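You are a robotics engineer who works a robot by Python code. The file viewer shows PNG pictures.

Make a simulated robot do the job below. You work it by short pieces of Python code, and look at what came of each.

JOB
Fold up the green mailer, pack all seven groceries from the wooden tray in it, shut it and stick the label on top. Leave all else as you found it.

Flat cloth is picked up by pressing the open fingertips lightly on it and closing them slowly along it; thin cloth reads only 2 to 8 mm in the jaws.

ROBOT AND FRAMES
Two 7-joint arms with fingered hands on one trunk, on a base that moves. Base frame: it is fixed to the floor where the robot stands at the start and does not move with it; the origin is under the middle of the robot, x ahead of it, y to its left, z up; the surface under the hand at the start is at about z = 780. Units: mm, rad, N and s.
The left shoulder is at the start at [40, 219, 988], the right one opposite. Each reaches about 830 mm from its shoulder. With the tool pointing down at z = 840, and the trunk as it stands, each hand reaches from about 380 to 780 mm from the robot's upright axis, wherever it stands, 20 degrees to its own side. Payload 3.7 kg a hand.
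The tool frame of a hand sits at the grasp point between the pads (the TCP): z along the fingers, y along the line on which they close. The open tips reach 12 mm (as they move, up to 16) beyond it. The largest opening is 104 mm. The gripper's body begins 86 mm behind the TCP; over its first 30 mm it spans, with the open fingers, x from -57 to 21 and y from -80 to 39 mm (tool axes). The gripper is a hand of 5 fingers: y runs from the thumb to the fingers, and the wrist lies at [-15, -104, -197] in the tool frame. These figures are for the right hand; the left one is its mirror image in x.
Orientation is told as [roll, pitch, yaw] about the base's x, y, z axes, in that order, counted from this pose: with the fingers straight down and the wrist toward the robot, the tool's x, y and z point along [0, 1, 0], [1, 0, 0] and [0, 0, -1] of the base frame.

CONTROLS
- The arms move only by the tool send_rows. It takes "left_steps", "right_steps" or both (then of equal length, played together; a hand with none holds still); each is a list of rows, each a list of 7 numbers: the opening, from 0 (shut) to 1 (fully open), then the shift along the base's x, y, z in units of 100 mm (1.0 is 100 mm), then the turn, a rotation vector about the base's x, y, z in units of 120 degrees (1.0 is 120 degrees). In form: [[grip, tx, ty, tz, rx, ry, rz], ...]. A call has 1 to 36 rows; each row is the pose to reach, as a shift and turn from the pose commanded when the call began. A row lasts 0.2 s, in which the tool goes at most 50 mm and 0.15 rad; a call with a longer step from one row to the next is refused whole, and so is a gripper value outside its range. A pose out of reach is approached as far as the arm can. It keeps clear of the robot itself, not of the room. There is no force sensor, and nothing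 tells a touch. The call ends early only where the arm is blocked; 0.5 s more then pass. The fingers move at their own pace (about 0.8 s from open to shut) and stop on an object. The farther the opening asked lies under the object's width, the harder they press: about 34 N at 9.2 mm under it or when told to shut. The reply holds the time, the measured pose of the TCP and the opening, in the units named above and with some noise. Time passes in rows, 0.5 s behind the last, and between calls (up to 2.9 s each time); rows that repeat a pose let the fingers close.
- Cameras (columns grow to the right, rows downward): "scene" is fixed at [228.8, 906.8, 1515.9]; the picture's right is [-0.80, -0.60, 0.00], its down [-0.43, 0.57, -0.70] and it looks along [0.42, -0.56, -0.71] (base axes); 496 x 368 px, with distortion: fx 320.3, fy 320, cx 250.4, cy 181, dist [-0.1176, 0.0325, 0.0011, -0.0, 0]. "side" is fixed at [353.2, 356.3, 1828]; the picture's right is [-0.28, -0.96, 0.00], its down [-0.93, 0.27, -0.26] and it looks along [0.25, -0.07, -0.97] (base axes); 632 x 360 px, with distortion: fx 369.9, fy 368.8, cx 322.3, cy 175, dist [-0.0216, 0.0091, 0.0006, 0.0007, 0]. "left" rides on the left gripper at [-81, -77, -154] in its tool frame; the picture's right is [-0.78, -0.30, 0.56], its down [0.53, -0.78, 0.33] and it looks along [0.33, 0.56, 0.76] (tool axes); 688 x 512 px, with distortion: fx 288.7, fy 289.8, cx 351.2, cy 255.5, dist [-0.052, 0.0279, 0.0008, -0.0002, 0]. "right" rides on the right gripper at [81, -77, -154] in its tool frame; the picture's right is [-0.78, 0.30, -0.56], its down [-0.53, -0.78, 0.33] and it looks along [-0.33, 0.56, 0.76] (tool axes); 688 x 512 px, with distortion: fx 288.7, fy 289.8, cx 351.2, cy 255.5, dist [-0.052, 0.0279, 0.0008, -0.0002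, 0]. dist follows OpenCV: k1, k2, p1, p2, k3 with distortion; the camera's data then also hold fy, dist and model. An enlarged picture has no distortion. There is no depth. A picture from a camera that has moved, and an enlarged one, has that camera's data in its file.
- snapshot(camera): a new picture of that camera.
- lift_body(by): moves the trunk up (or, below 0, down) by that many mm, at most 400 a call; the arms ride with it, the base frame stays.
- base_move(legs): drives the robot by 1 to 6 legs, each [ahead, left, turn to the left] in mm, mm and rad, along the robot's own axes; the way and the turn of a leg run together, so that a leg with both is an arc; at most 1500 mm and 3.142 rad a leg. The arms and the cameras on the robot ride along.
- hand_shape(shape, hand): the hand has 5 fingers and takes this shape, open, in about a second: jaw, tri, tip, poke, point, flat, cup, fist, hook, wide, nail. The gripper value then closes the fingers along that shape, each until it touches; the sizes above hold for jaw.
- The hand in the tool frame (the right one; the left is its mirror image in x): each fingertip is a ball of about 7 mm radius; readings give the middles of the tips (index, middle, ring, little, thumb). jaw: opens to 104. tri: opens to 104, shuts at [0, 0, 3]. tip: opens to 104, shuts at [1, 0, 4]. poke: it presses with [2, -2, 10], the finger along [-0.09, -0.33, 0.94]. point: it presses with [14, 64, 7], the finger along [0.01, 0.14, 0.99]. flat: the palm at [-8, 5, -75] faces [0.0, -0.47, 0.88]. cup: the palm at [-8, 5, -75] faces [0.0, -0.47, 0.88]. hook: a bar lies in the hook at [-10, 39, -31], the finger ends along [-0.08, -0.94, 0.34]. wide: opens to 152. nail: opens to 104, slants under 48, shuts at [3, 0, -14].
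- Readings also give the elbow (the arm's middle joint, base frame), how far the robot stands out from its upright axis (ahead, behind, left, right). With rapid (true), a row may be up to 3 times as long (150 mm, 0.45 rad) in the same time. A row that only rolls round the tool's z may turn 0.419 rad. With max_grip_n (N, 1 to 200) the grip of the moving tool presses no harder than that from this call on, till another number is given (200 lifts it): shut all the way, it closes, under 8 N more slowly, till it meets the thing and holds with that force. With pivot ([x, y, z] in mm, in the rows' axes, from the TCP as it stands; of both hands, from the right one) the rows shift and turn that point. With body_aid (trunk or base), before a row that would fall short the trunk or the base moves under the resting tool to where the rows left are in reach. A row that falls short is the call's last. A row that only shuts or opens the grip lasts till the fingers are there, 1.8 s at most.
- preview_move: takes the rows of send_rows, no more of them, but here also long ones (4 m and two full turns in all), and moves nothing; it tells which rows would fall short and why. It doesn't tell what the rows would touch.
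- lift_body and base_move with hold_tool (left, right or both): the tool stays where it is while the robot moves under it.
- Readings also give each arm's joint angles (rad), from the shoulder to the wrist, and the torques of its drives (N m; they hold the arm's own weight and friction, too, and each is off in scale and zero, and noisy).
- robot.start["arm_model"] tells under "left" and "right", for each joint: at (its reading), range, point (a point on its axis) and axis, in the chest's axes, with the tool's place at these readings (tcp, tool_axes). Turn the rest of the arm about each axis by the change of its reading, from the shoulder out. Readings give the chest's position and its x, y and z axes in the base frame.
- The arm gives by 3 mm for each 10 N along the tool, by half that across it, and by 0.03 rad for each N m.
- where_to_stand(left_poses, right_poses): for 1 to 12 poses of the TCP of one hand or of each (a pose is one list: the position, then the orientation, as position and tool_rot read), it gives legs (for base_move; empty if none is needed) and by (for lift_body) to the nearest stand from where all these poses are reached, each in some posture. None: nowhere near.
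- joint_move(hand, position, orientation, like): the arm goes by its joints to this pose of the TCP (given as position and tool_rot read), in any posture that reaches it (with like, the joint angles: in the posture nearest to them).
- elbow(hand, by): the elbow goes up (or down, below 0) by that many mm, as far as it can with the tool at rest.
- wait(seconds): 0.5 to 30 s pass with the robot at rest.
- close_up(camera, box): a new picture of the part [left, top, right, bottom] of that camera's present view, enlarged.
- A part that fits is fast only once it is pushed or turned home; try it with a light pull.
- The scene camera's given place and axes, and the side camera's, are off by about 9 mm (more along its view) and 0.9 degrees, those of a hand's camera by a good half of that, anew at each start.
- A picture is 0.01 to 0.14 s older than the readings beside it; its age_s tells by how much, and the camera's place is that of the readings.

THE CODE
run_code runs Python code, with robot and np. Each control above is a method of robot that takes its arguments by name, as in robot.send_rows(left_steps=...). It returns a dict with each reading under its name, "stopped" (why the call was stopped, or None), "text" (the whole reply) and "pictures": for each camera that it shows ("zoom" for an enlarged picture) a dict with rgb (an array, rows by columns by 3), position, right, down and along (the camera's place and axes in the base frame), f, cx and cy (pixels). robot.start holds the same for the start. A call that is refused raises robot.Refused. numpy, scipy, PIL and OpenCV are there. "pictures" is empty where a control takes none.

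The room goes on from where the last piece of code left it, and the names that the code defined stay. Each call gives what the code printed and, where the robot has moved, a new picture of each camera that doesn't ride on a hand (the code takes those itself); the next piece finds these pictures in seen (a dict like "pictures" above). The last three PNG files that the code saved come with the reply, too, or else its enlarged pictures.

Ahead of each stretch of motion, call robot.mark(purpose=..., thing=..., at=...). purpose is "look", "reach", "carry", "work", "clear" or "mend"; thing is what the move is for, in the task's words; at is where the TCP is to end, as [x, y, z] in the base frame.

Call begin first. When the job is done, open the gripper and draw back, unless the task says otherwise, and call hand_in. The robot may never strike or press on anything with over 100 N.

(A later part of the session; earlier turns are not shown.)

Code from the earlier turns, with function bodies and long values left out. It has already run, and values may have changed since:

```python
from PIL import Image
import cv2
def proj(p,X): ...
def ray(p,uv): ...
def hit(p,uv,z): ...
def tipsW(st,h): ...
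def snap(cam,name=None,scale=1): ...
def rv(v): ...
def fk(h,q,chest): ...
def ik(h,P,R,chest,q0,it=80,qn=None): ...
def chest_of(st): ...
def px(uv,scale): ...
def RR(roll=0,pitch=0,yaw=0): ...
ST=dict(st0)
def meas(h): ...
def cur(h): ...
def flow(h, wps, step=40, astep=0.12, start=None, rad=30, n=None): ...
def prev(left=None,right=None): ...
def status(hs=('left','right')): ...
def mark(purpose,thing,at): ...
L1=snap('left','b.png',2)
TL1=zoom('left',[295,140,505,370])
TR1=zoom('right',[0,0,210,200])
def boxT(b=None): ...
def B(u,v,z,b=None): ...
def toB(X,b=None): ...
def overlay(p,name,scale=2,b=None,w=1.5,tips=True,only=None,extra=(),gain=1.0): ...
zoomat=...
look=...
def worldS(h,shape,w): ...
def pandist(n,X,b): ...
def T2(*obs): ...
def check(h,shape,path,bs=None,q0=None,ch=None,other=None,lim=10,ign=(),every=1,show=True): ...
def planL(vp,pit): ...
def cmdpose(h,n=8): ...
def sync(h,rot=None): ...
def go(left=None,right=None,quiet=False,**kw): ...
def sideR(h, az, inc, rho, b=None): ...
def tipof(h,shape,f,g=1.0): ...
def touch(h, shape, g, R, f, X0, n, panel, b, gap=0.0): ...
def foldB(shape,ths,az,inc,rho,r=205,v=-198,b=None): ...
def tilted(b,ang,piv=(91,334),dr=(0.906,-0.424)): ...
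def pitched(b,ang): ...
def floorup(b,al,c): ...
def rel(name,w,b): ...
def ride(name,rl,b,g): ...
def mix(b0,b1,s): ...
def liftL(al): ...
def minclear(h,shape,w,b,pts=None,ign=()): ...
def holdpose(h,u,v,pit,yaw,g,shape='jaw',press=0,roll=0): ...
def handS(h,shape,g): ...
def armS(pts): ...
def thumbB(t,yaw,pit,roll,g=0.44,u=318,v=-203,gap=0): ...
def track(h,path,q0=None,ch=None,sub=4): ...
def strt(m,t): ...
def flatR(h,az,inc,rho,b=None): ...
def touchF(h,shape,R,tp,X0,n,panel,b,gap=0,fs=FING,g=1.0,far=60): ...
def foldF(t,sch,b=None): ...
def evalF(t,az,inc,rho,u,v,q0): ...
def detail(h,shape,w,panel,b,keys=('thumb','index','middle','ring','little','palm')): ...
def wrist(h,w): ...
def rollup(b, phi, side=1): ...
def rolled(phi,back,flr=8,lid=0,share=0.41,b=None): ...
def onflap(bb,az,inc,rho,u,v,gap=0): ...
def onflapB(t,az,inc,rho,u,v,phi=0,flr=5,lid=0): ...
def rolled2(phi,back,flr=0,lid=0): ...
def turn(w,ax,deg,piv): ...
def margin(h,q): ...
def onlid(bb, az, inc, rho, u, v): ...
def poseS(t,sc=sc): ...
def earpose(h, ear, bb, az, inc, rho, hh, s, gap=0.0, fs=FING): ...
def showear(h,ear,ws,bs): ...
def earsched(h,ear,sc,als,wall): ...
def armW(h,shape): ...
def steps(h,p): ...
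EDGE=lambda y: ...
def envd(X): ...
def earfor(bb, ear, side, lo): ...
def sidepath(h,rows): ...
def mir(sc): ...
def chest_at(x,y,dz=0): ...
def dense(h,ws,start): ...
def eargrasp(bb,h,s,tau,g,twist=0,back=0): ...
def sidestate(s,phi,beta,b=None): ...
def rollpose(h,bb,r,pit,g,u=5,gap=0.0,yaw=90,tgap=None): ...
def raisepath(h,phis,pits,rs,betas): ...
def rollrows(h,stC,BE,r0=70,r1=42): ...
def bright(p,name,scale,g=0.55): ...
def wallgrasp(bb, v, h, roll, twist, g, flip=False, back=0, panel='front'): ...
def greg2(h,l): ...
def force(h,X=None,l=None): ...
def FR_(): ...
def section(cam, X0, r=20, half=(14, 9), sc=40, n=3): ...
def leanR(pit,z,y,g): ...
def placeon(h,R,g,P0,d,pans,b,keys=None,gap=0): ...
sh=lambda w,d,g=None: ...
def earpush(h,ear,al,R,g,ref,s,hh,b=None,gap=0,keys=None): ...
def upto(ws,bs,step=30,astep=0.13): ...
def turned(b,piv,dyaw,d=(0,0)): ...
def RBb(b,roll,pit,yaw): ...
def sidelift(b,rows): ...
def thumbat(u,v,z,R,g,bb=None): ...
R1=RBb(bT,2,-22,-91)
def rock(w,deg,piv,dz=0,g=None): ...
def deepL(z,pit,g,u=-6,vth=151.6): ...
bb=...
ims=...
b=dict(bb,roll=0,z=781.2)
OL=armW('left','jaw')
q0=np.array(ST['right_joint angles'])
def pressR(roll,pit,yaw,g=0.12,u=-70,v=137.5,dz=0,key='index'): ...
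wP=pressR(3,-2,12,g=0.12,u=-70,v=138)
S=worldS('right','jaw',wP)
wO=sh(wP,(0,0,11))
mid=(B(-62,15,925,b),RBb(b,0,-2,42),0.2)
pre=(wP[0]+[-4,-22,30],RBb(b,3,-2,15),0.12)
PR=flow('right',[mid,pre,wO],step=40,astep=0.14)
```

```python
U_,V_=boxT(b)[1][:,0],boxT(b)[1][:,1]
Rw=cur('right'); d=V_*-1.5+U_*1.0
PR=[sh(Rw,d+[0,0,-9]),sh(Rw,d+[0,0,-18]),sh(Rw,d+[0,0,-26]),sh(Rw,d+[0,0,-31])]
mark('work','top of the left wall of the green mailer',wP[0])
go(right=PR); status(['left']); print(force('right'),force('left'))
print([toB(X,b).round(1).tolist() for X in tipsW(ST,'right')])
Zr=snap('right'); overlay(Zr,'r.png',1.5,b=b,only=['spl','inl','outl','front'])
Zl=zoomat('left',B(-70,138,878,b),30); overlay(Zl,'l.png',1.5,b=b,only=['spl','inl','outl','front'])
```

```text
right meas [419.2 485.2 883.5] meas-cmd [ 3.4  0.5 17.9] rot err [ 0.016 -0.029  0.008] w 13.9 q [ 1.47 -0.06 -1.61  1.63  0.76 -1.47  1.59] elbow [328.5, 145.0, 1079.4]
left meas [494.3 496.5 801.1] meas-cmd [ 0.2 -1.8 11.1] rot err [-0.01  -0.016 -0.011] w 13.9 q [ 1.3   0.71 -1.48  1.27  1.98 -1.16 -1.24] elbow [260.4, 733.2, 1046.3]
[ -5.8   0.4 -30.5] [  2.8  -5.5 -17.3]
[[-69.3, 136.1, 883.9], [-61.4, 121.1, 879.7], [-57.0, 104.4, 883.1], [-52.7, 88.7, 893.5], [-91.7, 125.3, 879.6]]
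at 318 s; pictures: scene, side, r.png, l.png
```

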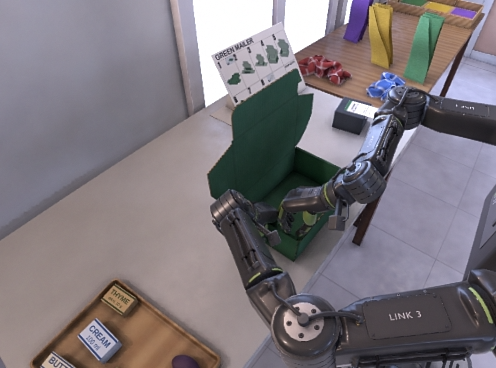

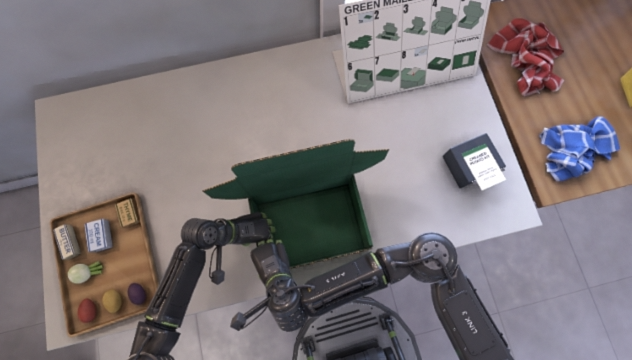

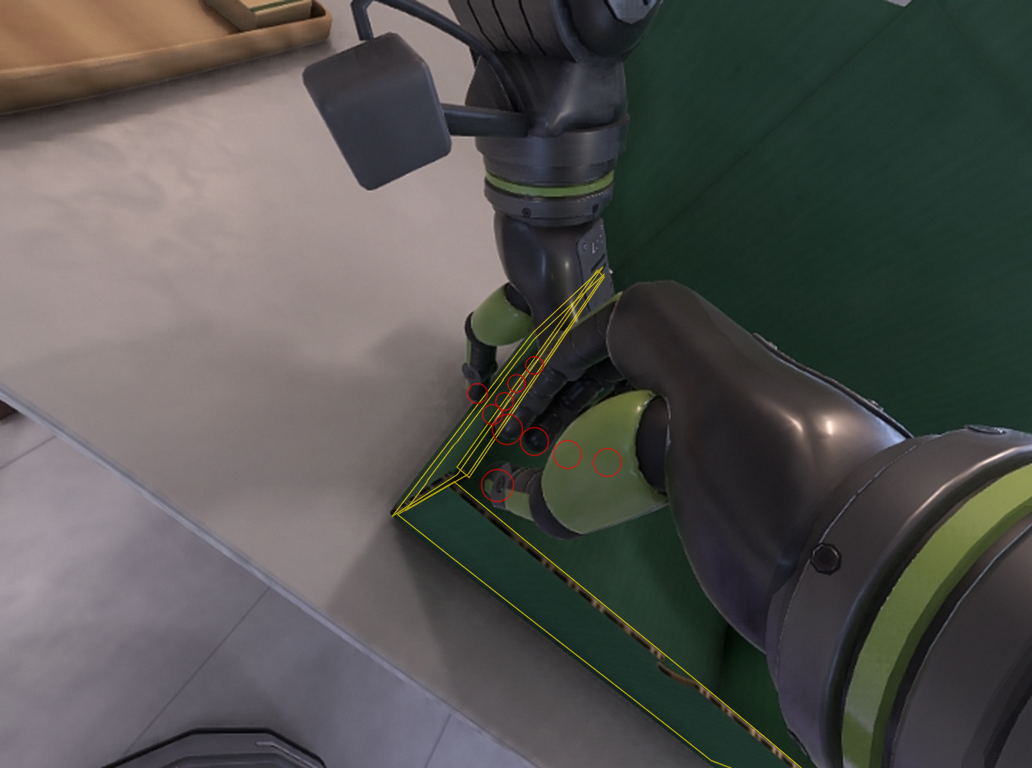

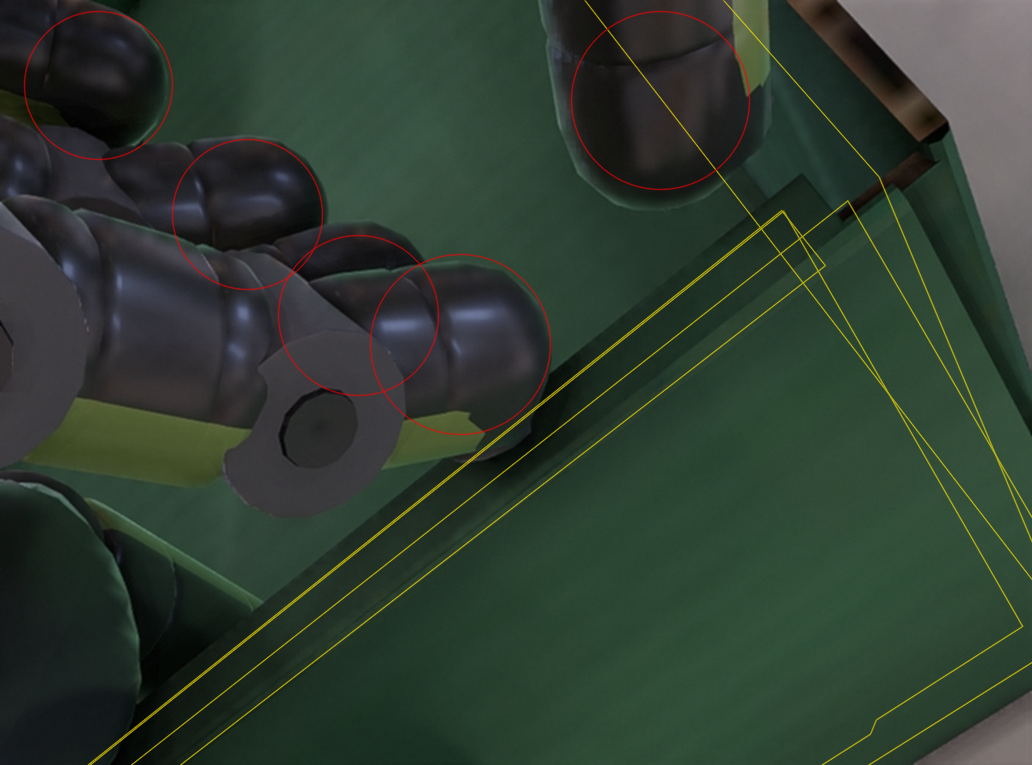

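```python
print(ST['stands out'],ST['robot x, y, heading'],ST['chest position'],ST['trunk travel left (down, up)'])
Ga=zoomat('side',np.array([560,930,800.]),185); bright(Ga,'a.png',2)
Gb=zoomat('scene',np.array([580,930,800.]),185); bright(Gb,'b.png',2.4)
Gr=snap('right'); bright(TL1,'c.png',1.5)
print(TL1['position'],TR1['position'],L1['position'],R1['position'])
```

```text
[586.0, 376.0, 479.0, 276.0] [-25.4, 329.1, -0.003] [-27.8, 327.0, 1114.2] [-351.0, 121.0]
Traceback (most recent call last):
  File "code254", line 6, in <module>
    print(TL1['position'],TR1['position'],L1['position'],R1['position'])
                                                         ~~^^^^^^^^^^^^
IndexError: only integers, slices (`:`), ellipsis (`...`), numpy.newaxis (`None`) and integer or boolean arrays are valid indices
at 318 s; pictures: a.png, b.png, c.png
```

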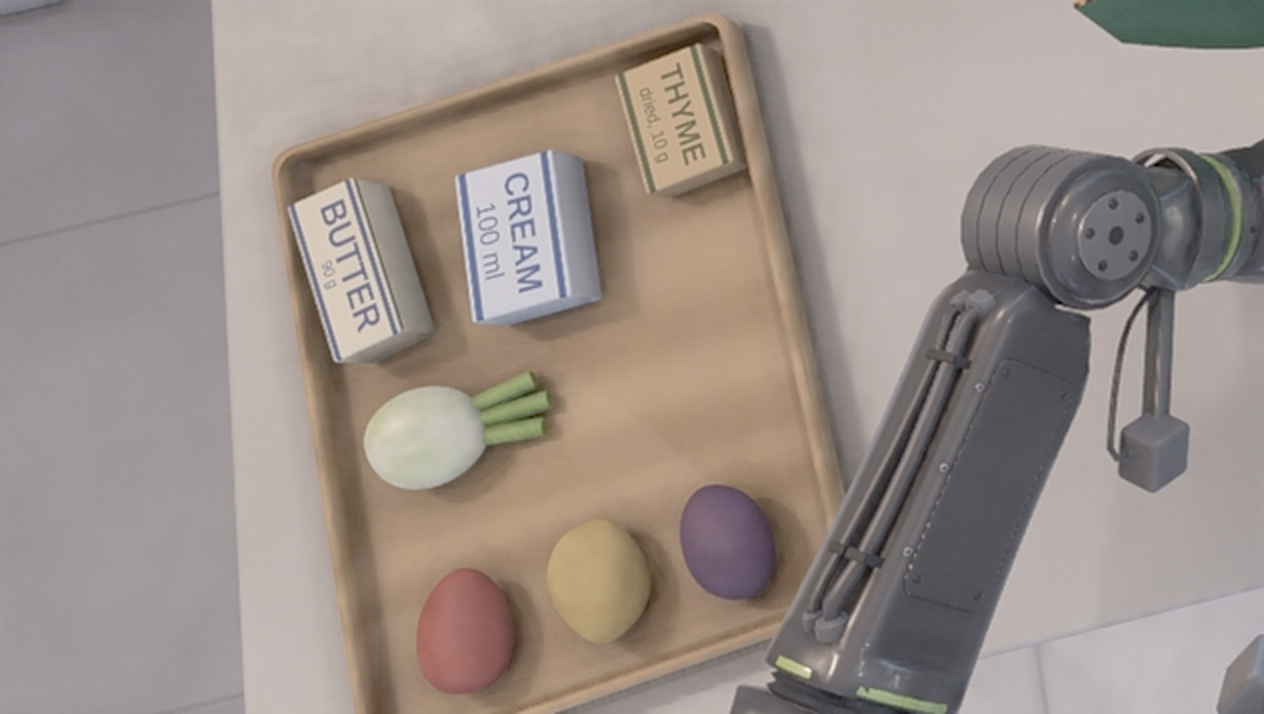

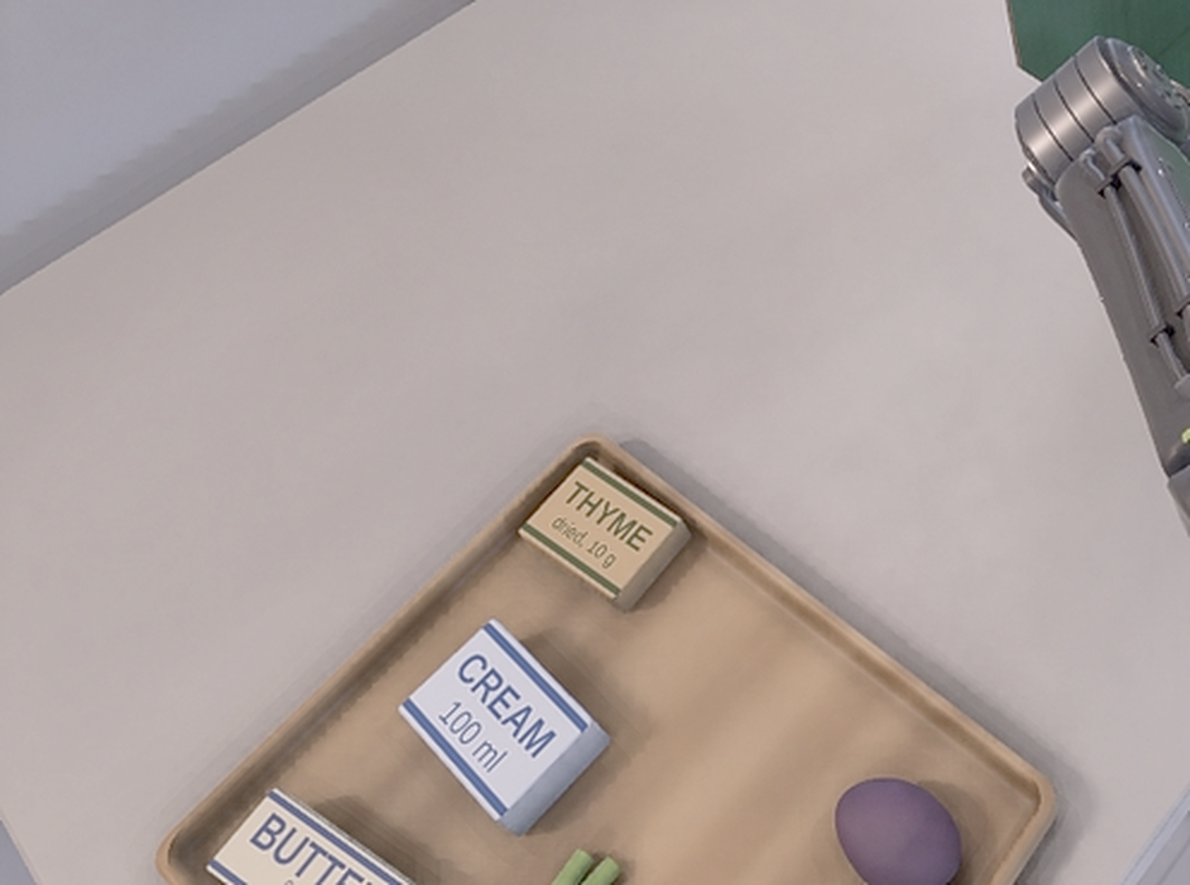

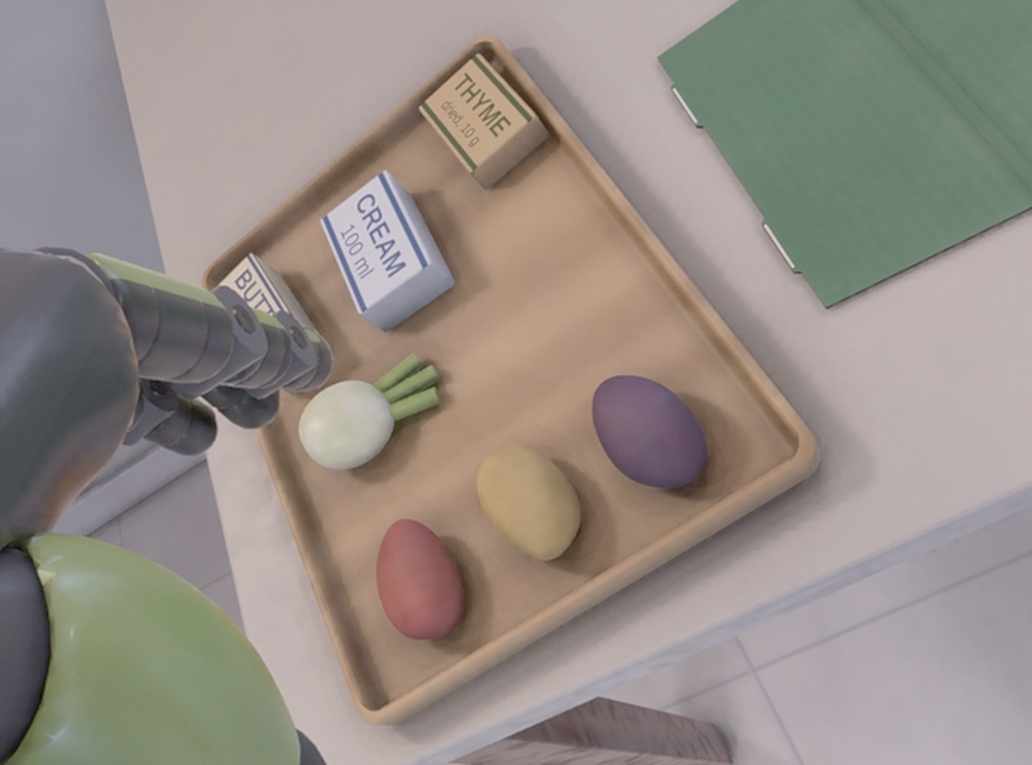

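```python
def T3(a=None,g=None,t=None):
    obs=[(p,uv,s) for p,uv,s in((Ga,a,2),(Gb,g,2.4),(TL1,t,1.5)) if uv]; X,e=T2(*obs); return X,e
pts={'thy':[((616,75),(519,531),(420,107)),((698,44),(589,457),(477,55)),((733,160),(685,520),(535,115)),((648,194),(616,597),(473,171)),((746,166),(692,535),(549,135))],
'cre':[((456,176),(399,708),(321,216)),((551,150),(493,619),(386,171)),((571,296),(595,723),(424,263)),((475,323),(501,820),(361,312)),((602,299),(610,740),(455,284))],
'but':[((289,206),(207,866),None),((353,179),(274,789),(252,254))],
'red':[((466,631),None,(421,579))],'yel':[((599,581),None,(529,502))],'pur':[((728,542),(898,835),(650,431))],'fen':[((425,438),None,(347,424)),((533,381),(582,855),(417,359)),((549,399),(609,862),(436,373)),((544,427),None,(438,395))]}
GP={}
for k,v in pts.items():
    GP[k]=[]
    for o in v:
        X,e=T3(*o); GP[k].append(X); print(k,X.round(1),e)
zb=np.mean([X[2] for X in GP['but']])
for uv in((289,206),(353,179),(403,333),(338,362)): print('butter',hit(Ga,px(uv,2),zb))
print('tray',[T3(*o)[0].round(1) for o in[((722,14),(592,433),(489,36)),((274,160),(156,858),(203,277)),(None,(1058,800),(820,455))]])
```

```text
thy [698.1 867.5 804.6] [1.2 1.  1.9]
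thy [702.1 821.6 805.9] [1.3 1.1 1.6]
thy [633.2 812.9 806.5] [1.2 0.5 0.8]
thy [628.1 858.7 806.6] [1.4 0.8 2. ]
thy [632.8 813.8 788.3] [1.9 0.7 2.3]
cre [664.1 951.7 814.7] [1.  1.2 2.1]
cre [664.4 902.3 812.7] [1.2 1.1 1.8]
cre [583.8 902.4 816.2] [0.8 0.9 1.5]
cre [584.2 951.3 814.4] [0.8 0.5 1.3]
cre [585.3 901.9 785.1] [0.7 1.5 1.4]
but [ 672.6 1039.5  814.9] [0.3 0.3]
but [ 678.8 1006.   812.2] [1.1 1.4 1.7]
red [434.3 983.9 796.8] [1.3 1.3]
yel [439.5 914.6 799.3] [1.1 1.1]
pur [440.6 848.7 798.7] [1.  1.1 2. ]
fen [534.9 990.1 801.6] [1.5 1.5]
fen [551.6 939.2 792.2] [1.  1.9 1.4]
fen [540.6 934.1 787.8] [1.1 2.5 2.2]
fen [525.4 937.5 789.1] [1.1 1.1]
butter [[ 672.75180753 1040.19589075  813.53784026]]
butter [[ 677.82864382 1006.19507476  813.53784026]]
butter [[589.71832825 989.4392146  813.53784026]]
butter [[ 584.17753386 1023.41375976  813.53784026]]
tray [array([718.5, 810.4, 796.9]), array([ 705.2, 1055. ,  797.5]), array([396.6, 792.6, 781.7])]
at 318 s; pictures: none, as the robot has not moved
```

```python
Ta=zoomat('side',np.array([668,835,798.]),55); Tb=zoomat('scene',np.array([668,835,798.]),55); Tc=zoomat('side',np.array([630,1015,798.]),62)
bright(Ta,'a.png',2); bright(Tb,'b.png',2.4); bright(Tc,'c.png',2)
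```

```text
at 318 s; pictures: a.png, b.png, c.png
```

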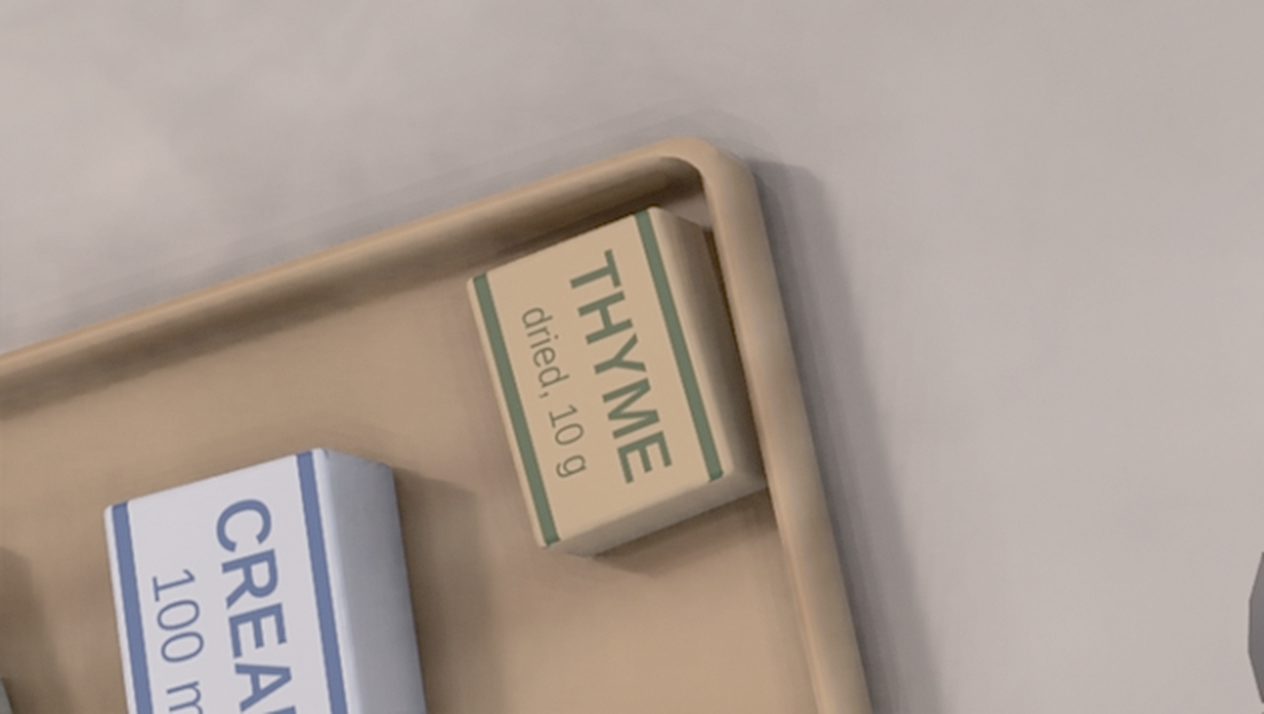

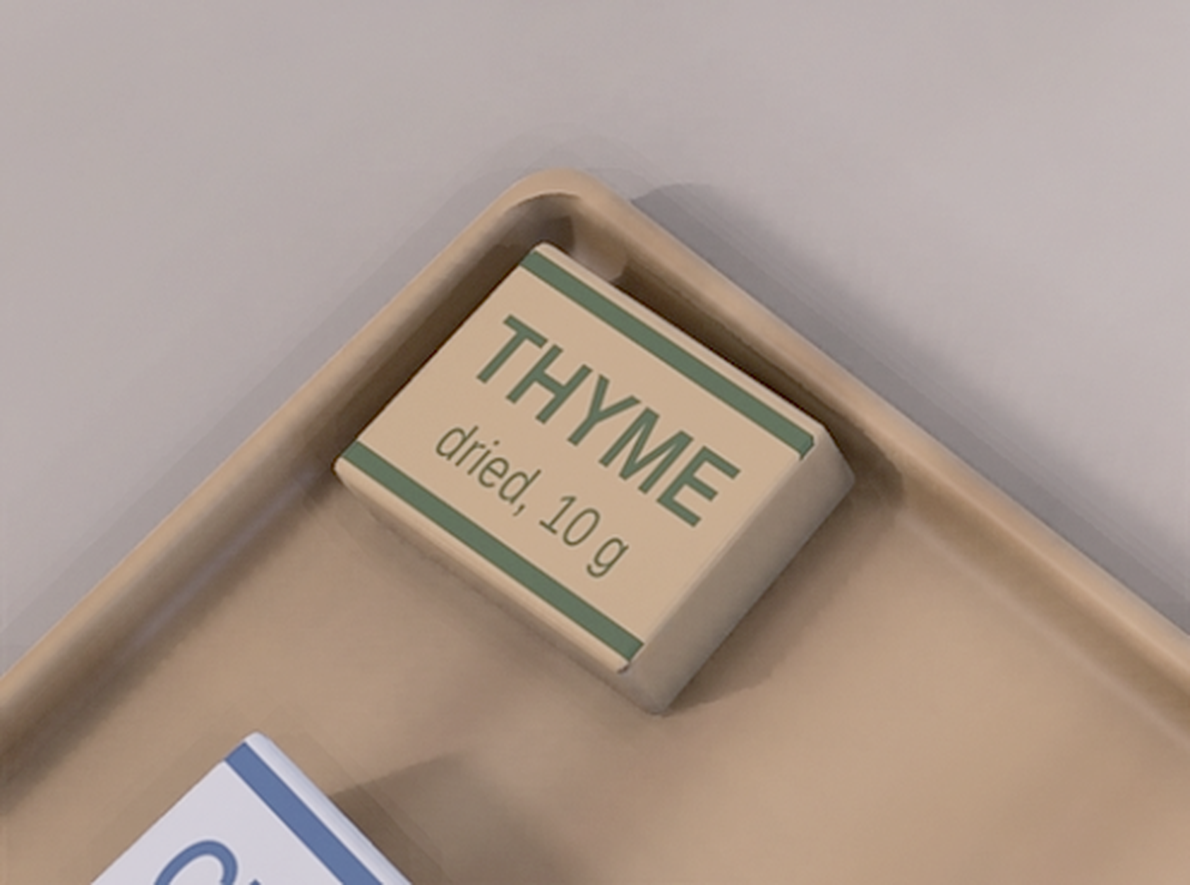

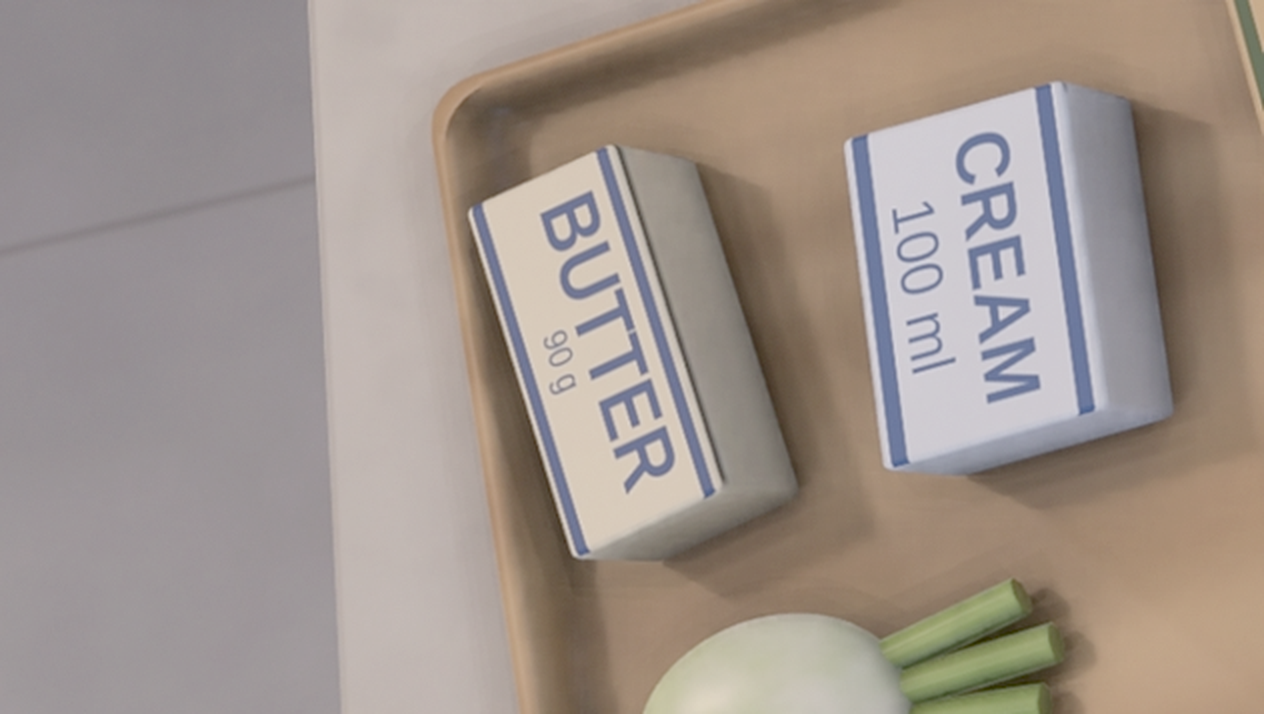

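```python
for nm,p,s,uvs in[('side inner',Ta,2,[(706,195),(772,500)]),('side outer foot',Ta,2,[(755,180),(868,710)]),('scene outer',Tb,2.4,[(600,180),(1188,636)]),('scene inner top',Tb,2.4,[(590,212),(900,465)]),('scene inner foot',Tb,2.4,[(905,505),(1180,735)]),('side far outer',Ta,2,[(0,357),(660,143)]),('side far inner',Ta,2,[(0,378),(665,157)]),('scene far outer',Tb,2.4,[(0,680),(520,185)]),('left rim outer',Tc,2,[(433,130),(513,712)]),('left rim inner',Tc,2,[(446,130),(527,712)])]:
    print(nm,[(z,[hit(p,px(uv,s),z)[0][:2].round(1).tolist() for uv in uvs]) for z in(780,785,796)])
th=[T2((Ta,a,2),(Tb,g,2.4)) for a,g in[((466,282),(333,465)),((657,206),(545,240)),((733,474),(828,426)),((541,549),(622,678)),((590,557),(660,716))]]
for X,e in th: print(X.round(1),e)
def silh(p,X0,rad,tol=None):
    im=p['rgb']; uv=proj(p,X0)[0]; dep=np.linalg.norm(X0-p['position']); r=rad*p['f']/dep
    m=np.full(im.shape[:2],cv2.GC_BGD,np.uint8); c=tuple(int(a) for a in uv)
    cv2.circle(m,c,int(r*1.35),cv2.GC_PR_BGD,-1); cv2.circle(m,c,int(r*0.85),cv2.GC_PR_FGD,-1); cv2.circle(m,c,int(r*0.5),cv2.GC_FGD,-1)
    cv2.grabCut(np.ascontiguousarray(im),m,None,np.zeros((1,65)),np.zeros((1,65)),5,cv2.GC_INIT_WITH_MASK)
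    mm=((m==cv2.GC_FGD)|(m==cv2.GC_PR_FGD)).astype(np.uint8); mm=cv2.morphologyEx(mm,cv2.MORPH_OPEN,cv2.getStructuringElement(cv2.MORPH_ELLIPSE,(int(r*0.9)|1,)*2))
    cs=cv2.findContours(mm,cv2.RETR_EXTERNAL,cv2.CHAIN_APPROX_NONE)[0]; return max(cs,key=len)[:,0,:].astype(float)
from scipy.optimize import least_squares
EL={}
tiles=[]
for k,yaw0 in(('red',0),('yel',0),('pur',0),('fen',90)):
    X0=GP[k][0]; Z=zoomat('side',X0,55); obs=[(Z,silh(Z,X0,32)),(TL1,silh(TL1,X0,32))]
    if k=='pur': pass
    def res(x):
        R=rv([0,0,x[6]]); out=[]
        for p,c in obs:
            d=ray(p,c[::3])@R/x[3:6]; o=(p['position']-x[:3])@R/x[3:6]; d/=np.linalg.norm(d,axis=1)[:,None]
            out.append((np.linalg.norm(np.cross(d,o),axis=1)-1)*22)
        return np.r_[np.concatenate(out),(x[2]-x[5]-784.5)*2]
    s=least_squares(res,np.r_[X0,31,24,16,np.radians(yaw0)],loss='soft_l1'); EL[k]=s.x; print(k,s.x[:6].round(1),np.degrees(s.x[6]).round(1),np.abs(res(s.x)).mean().round(2))
    for p,c in obs:
        im=p['rgb'].copy(); cv2.polylines(im,[c.astype(np.int32)],True,(255,0,0),1); u,v=c.mean(0).astype(int); r=int((c.max(0)-c.min(0)).max()*0.7)
        tiles.append(np.array(Image.fromarray(im).crop((u-r,v-r,u+r,v+r)).resize((300,300))))
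Image.fromarray(np.vstack([np.hstack(tiles[0::2]),np.hstack(tiles[1::2])])).save('a.png')
```

```text
side inner [(780, [[710.9, 821.8], [631.4, 817.7]]), (785, [[709.2, 819.6], [630.1, 815.5]]), (796, [[705.5, 814.7], [627.3, 810.7]])]
side outer foot [(780, [[711.3, 809.6], [575.0, 803.4]]), (785, [[709.6, 807.4], [574.0, 801.3]]), (796, [[705.9, 802.7], [571.7, 796.6]])]
scene outer [(780, [[722.4, 804.7], [569.6, 796.9]]), (785, [[719.0, 805.3], [567.2, 797.6]]), (796, [[711.5, 806.7], [562.0, 799.1]])]
scene inner top [(780, [[718.6, 809.8], [633.7, 806.8]]), (785, [[715.2, 810.4], [630.9, 807.4]]), (796, [[707.8, 811.7], [624.8, 808.8]])]
scene inner foot [(780, [[627.3, 811.0], [558.1, 809.1]]), (785, [[624.5, 811.6], [555.8, 809.7]]), (796, [[618.5, 812.9], [550.8, 811.0]])]
side far outer [(780, [[718.4, 993.6], [727.1, 830.8]]), (785, [[716.6, 990.6], [725.4, 828.5]]), (796, [[712.8, 983.9], [721.5, 823.5]])]
side far inner [(780, [[713.1, 994.2], [723.3, 830.1]]), (785, [[711.4, 991.1], [721.5, 827.8]]), (796, [[707.7, 984.5], [717.7, 822.9]])]
scene far outer [(780, [[729.3, 923.8], [733.7, 814.2]]), (785, [[725.8, 923.6], [730.2, 814.8]]), (796, [[718.2, 923.2], [722.6, 816.1]])]
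left rim outer [(780, [[704.5, 1069.5], [560.1, 1064.1]]), (785, [[702.8, 1066.2], [559.1, 1060.8]]), (796, [[699.2, 1058.7], [557.0, 1053.4]])]
left rim inner [(780, [[703.6, 1066.5], [559.2, 1060.9]]), (785, [[702.0, 1063.1], [558.2, 1057.6]]), (796, [[698.3, 1055.7], [556.1, 1050.2]])]
[696.6 868.  807.8] [0.3 0.3]
[702.1 821.2 807.6] [0.1 0.1]
[632.8 813.2 808.8] [0.3 0.3]
[628.5 860.9 805. ] [0. 0.]
[628.9 859.9 785.2] [0.4 0.4]
red [433.2 983.4 799.6  30.5  23.3  14.2] 1.3 1.39
yel [439.6 913.2 803.3  30.3  21.1  20.5] 11.4 0.58
pur [440.1 848.8 800.8  31.   20.9  16.4] 15.1 0.43
fen [535.4 991.5 801.3  28.6  25.3  16.7] 66.1 0.48
at 318 s; pictures: a.png
```

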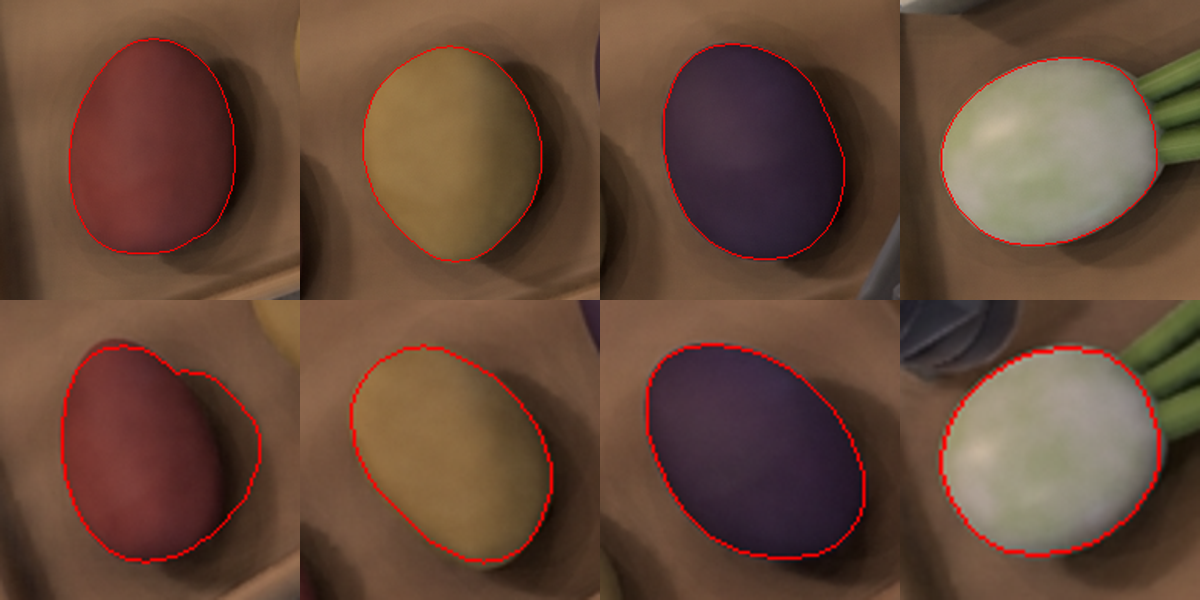

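```python
ZF=784.5
IT={'red potato':dict(c=(433.5,984.3),yaw=3,size=(61,42,35),kind='e'),
'yellow potato':dict(c=(439.6,913.5),yaw=11,size=(61,43,37),kind='e'),
'purple potato':dict(c=(440.1,848.8),yaw=14,size=(62,42,34),kind='e'),
'butter':dict(c=(631.1,1014.8),yaw=10.8,size=(90,34.5,29),kind='b'),
'cream':dict(c=(624.1,926.9),yaw=0,size=(80,49,30),kind='b'),
'fennel':dict(c=(535.4,991.0),yaw=90,size=(58,51,34),kind='e'),
'thyme':dict(c=(665.0,840.8),yaw=6.6,size=(69.5,47.5,23),kind='b')}
# name: hand yaw at pick, width, item centre along the little-finger side of the TCP, TCP height over the item's foot, place (u,v,z of foot), hand yaw at place
PK={'red potato':(-87,42,3,18,(-43,-68,0),-90),'yellow potato':(-79,43,3,19,(-43,-3,0),-90),'purple potato':(-76,42,3,18,(-43,61,0),-90),
'butter':(-79.2,34.5,9,19,(41,-70,0),-90),'cream':(-90,49,9,20,(41,-6,0),-90),'fennel':(2,51,2,19,(34,61,0),-90),'thyme':(6.6,69.5,3,19,(32,-6,30),0)}
def pickpose(n,gap=12):
    hy,wd,off,hz,pl,py=PK[n]; R=RR(0,0,hy); return (np.r_[IT[n]['c'],ZF+hz]-R[:,0]*off,R,(wd+gap)/104)
def placepose(n,bx,gap=8):
    hy,wd,off,hz,pl,py=PK[n]; R=RBb(bx,0,0,py); return (B(pl[0],pl[1],782.5+pl[2]+hz,bx)-R[:,0]*off,R,(wd+gap)/104)
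qL=np.array(ST['left_joint angles'])
for by in (353,420,470):
  bx=dict(b,y=by)
  for base in((60,560),(100,560),(100,620),(120,590),(60,620)):
    ch=chest_at(*base); out=[]
    for n in PK:
        for w in(pickpose(n),placepose(n,bx)):
            r_=[ik('left',w[0]+[0,0,dz],w[1],ch,qL) for dz in(0,120)]
            out.append((round(max(x[1] for x in r_)),round(min(margin('left',x[0]) for x in r_),2)))
    print(by,base,' '.join(f'{e}/{m}' for e,m in out))
```

```text
353 (60, 560) 0/0.46 0/0.14 0/0.67 0/0.36 0/0.55 0/0.55 24/0.2 51/0.03 0/0.27 0/0.23 0/0.67 0/0.44 0/0.79 0/0.08
353 (100, 560) 0/0.52 0/0.17 0/0.59 0/0.38 0/0.41 0/0.58 0/0.28 0/0.06 0/0.35 0/0.3 0/0.54 0/0.5 0/0.76 0/0.08
353 (100, 620) 0/0.63 53/0.03 0/0.44 0/0.18 0/0.31 0/0.39 0/0.41 114/0.03 0/0.44 0/0.07 0/0.4 0/0.31 0/0.7 95/0.03
353 (120, 590) 0/0.6 0/0.07 0/0.45 0/0.29 0/0.29 0/0.49 0/0.38 38/0.03 0/0.42 0/0.22 0/0.4 0/0.43 0/0.68 30/0.03
353 (60, 620) 0/0.57 83/0.03 0/0.58 0/0.15 0/0.45 0/0.37 0/0.34 227/0.03 0/0.38 45/0.03 0/0.55 0/0.24 0/0.74 111/0.03
420 (60, 560) 0/0.46 0/0.36 0/0.67 0/0.56 0/0.55 0/0.73 24/0.2 0/0.24 0/0.27 0/0.45 0/0.67 0/0.64 0/0.79 0/0.3
420 (100, 560) 0/0.52 0/0.39 0/0.59 0/0.59 0/0.41 0/0.58 0/0.28 0/0.31 0/0.35 0/0.51 0/0.54 0/0.7 0/0.76 0/0.29
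420 (100, 620) 0/0.63 0/0.19 0/0.44 0/0.4 0/0.31 0/0.6 0/0.41 0/0.09 0/0.44 0/0.32 0/0.4 0/0.52 0/0.7 0/0.11
420 (120, 590) 0/0.6 0/0.3 0/0.45 0/0.5 0/0.29 0/0.57 0/0.38 0/0.23 0/0.42 0/0.44 0/0.4 0/0.63 0/0.68 0/0.19
420 (60, 620) 0/0.57 0/0.16 0/0.58 0/0.38 0/0.45 0/0.57 0/0.34 29/0.03 0/0.38 0/0.25 0/0.55 0/0.46 0/0.74 0/0.1
470 (60, 560) 0/0.46 0/0.52 0/0.67 0/0.71 0/0.55 0/0.64 24/0.2 0/0.41 0/0.27 0/0.59 0/0.67 0/0.77 0/0.79 0/0.46
470 (100, 560) 0/0.52 0/0.54 0/0.59 0/0.59 0/0.41 0/0.48 0/0.28 0/0.47 0/0.35 0/0.65 0/0.54 0/0.8 0/0.76 0/0.44
470 (100, 620) 0/0.63 0/0.36 0/0.44 0/0.56 0/0.31 0/0.6 0/0.41 0/0.28 0/0.44 0/0.48 0/0.4 0/0.67 0/0.7 0/0.26
470 (120, 590) 0/0.6 0/0.45 0/0.45 0/0.6 0/0.29 0/0.46 0/0.38 0/0.4 0/0.42 0/0.59 0/0.4 0/0.77 0/0.68 0/0.34
470 (60, 620) 0/0.57 0/0.33 0/0.58 0/0.53 0/0.45 0/0.72 0/0.34 0/0.21 0/0.38 0/0.42 0/0.55 0/0.61 0/0.74 0/0.27
at 318 s; pictures: none, as the robot has not moved
```

```python
Lw=cur('left'); Rw=cur('right'); Lm=meas('left')[0]
RL=RBb(b,0,-3,-90); cL=B(-6,140.5,804,b)
PL=[(np.r_[Lm[:2],797],Lw[1],0.2),(cL,RL,0.27),(cL,RL,0.27)]
upR=(meas('right')[0]+[-6,-4,26],Rw[1],0.2)
park=(np.array([250,10,965.]),RR(0,-5,35),0.5)
PR=[Rw]*3+[sh(Rw,(0,0,18))]+flow('right',[upR,(B(-100,40,935,b),RBb(b,0,-3,22),0.4),park],start=sh(Rw,(0,0,18)),step=44,rad=24)
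OL=dict(worldS('left','jaw',PL[-1]),**armS(fk('left',np.array(ST['left_joint angles']),chest_of(ST))[2]))
tr=check('right','jaw',PR[3:],bs=b,other=OL,lim=8); steps('right',PR); steps('left',PL)
if prev(left=PL,right=PR):
    mark('clear','green mailer',park[0])
    go(left=PL,right=PR); print(force('left'))
    bb=look(b,['x','y','yaw','front','back'],rng=(6,3,1.5),panels=['floor','front','back','lid','tuck','fll','flr','outl','outr'])
    ims=[section('side',B(-51,135,784,bb),n=4)[::-1],section('side',B(51,135,784,bb),n=4)[::-1],section('right',B(51,135,784,bb),n=2)[::-1]]
    Image.fromarray(np.vstack(ims)).resize((840,810)).save('c.png')
```

```text
right 14 rows; maxerr 27.3 margin [1.39 0.32 0.96 0.01 0.88 0.49 1.42] elbow z min 1073 end q [ 0.99  2.12 -1.01  2.49  1.99 -0.66 -0.29] 
    [((-2.2, 0), ('index', 'spl')), ((-0.7, 0), ('index', 'inl')), ((0.3, 0), ('index', 'outl')), ((1.2, 0), ('thumb', 'front')), ((2.3, 0), ('index', 'efl')), ((3.7, 0), ('thumb', 'inl')), ((4.4, 0), ('thumb', 'spl')), ((11.9, 0), ('middle', 'o_palm')), ((19.3, 0), ('ring', 'o_palm')), ((19.8, 0), ('middle', 'o_index')), ((21.6, 0), ('ring', 'o_index'))]
steps [0, 0, 0, 18, 26, 43, 44, 44, 44, 44, 44, 44, 44, 44, 44, 44, 17] [0.0, 0.0, 0.0, 0.0, 0.02, 0.08, 0.08, 0.04, 0.03, 0.03, 0.03, 0.03, 0.03, 0.03, 0.03, 0.03, 0.01]
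steps [7, 8, 0] [0.0, 0.09, 0.0]
right hand would fall short: row 12, 13, 14, 15, 16, 17 (row 12: joint 4 at its end (1 is at the shoulder); short by 40.0 mm and 0.017 rad; another posture of the arm reaches the last pose; with body_aid the robot looks for a place from which the rows are in reach)
at 318 s; pictures: scene, side
```

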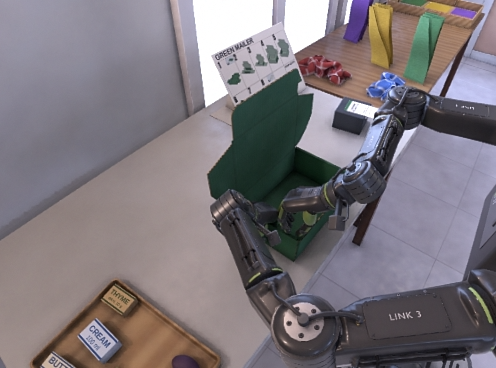

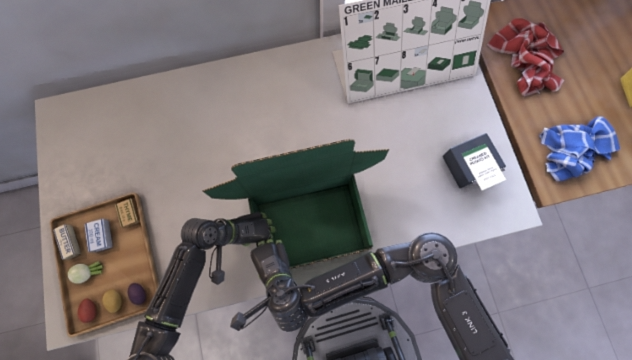

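```python
park=(np.array([385,-45,950.]),RR(0,-5,50),0.5)
PR=[Rw]*3+[sh(Rw,(0,0,18))]+flow('right',[upR,(B(-75,50,930,b),RBb(b,0,-3,25),0.4),park],start=sh(Rw,(0,0,18)),step=46,rad=24)
tr=check('right','jaw',PR[3:],bs=b,other=OL,lim=8); steps('right',PR)
if prev(left=PL,right=PR):
    mark('clear','green mailer',park[0])
    go(left=PL,right=PR); print(force('left'))
    bb=look(b,['x','y','yaw','front','back'],rng=(6,3,1.5),panels=['floor','front','back','lid','tuck','fll','flr','outl','outr'])
    ims=[section('side',B(-51,135,784,bb),n=4)[::-1],section('side',B(51,135,784,bb),n=4)[::-1],section('right',B(51,135,784,bb),n=2)[::-1]]
    Image.fromarray(np.vstack(ims)).resize((840,810)).save('c.png')
```

```text
right 15 rows; maxerr 0.0 margin [1.41 0.32 0.96 0.28 0.83 0.5  1.42] elbow z min 1084 end q [ 1.53  1.56 -1.46  1.85  2.03 -1.04 -0.69] 
    [((-2.2, 0), ('index', 'spl')), ((-0.7, 0), ('index', 'inl')), ((0.3, 0), ('index', 'outl')), ((1.2, 0), ('thumb', 'front')), ((2.3, 0), ('index', 'efl')), ((3.7, 0), ('thumb', 'inl')), ((4.4, 0), ('thumb', 'spl')), ((11.9, 0), ('middle', 'o_palm')), ((19.3, 0), ('ring', 'o_palm')), ((19.8, 0), ('middle', 'o_index')), ((21.6, 0), ('ring', 'o_index'))]
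steps [0, 0, 0, 18, 25, 39, 41, 43, 43, 43, 43, 43, 43, 43, 43, 43, 43, 17] [0.0, 0.0, 0.0, 0.0, 0.02, 0.11, 0.1, 0.05, 0.05, 0.05, 0.05, 0.05, 0.05, 0.05, 0.05, 0.05, 0.05, 0.02]
every row is in reach
left meas [491.2 493.7 803.7] meas-cmd [ 0.3 -0.3 -0.3] rot err [ 0.003 -0.008  0.003] w 28.3 q [ 1.26  0.74 -1.44  1.3   2.03 -1.13 -1.26] elbow [254.0, 746.7, 1039.0]
right meas [386.1 -46.5 949. ] meas-cmd [ 1.1 -1.5 -1. ] rot err [-0.003 -0.004  0.018] w 51.0 q [ 1.46  1.57 -1.38  1.85  2.04 -1.05 -0.72] elbow [32.0, -210.0, 1116.2]
[-1.1 -1.8  0.4]
433 pts, med res 0.74 {'x': 495.7, 'y': 353.0, 'yaw': -4.5, 'front': 85.3, 'back': 87.7}
side elev 97.6
side elev 97.4
right elev 151.0
at 323 s; pictures: scene, side, a.png, b.png, c.png
```

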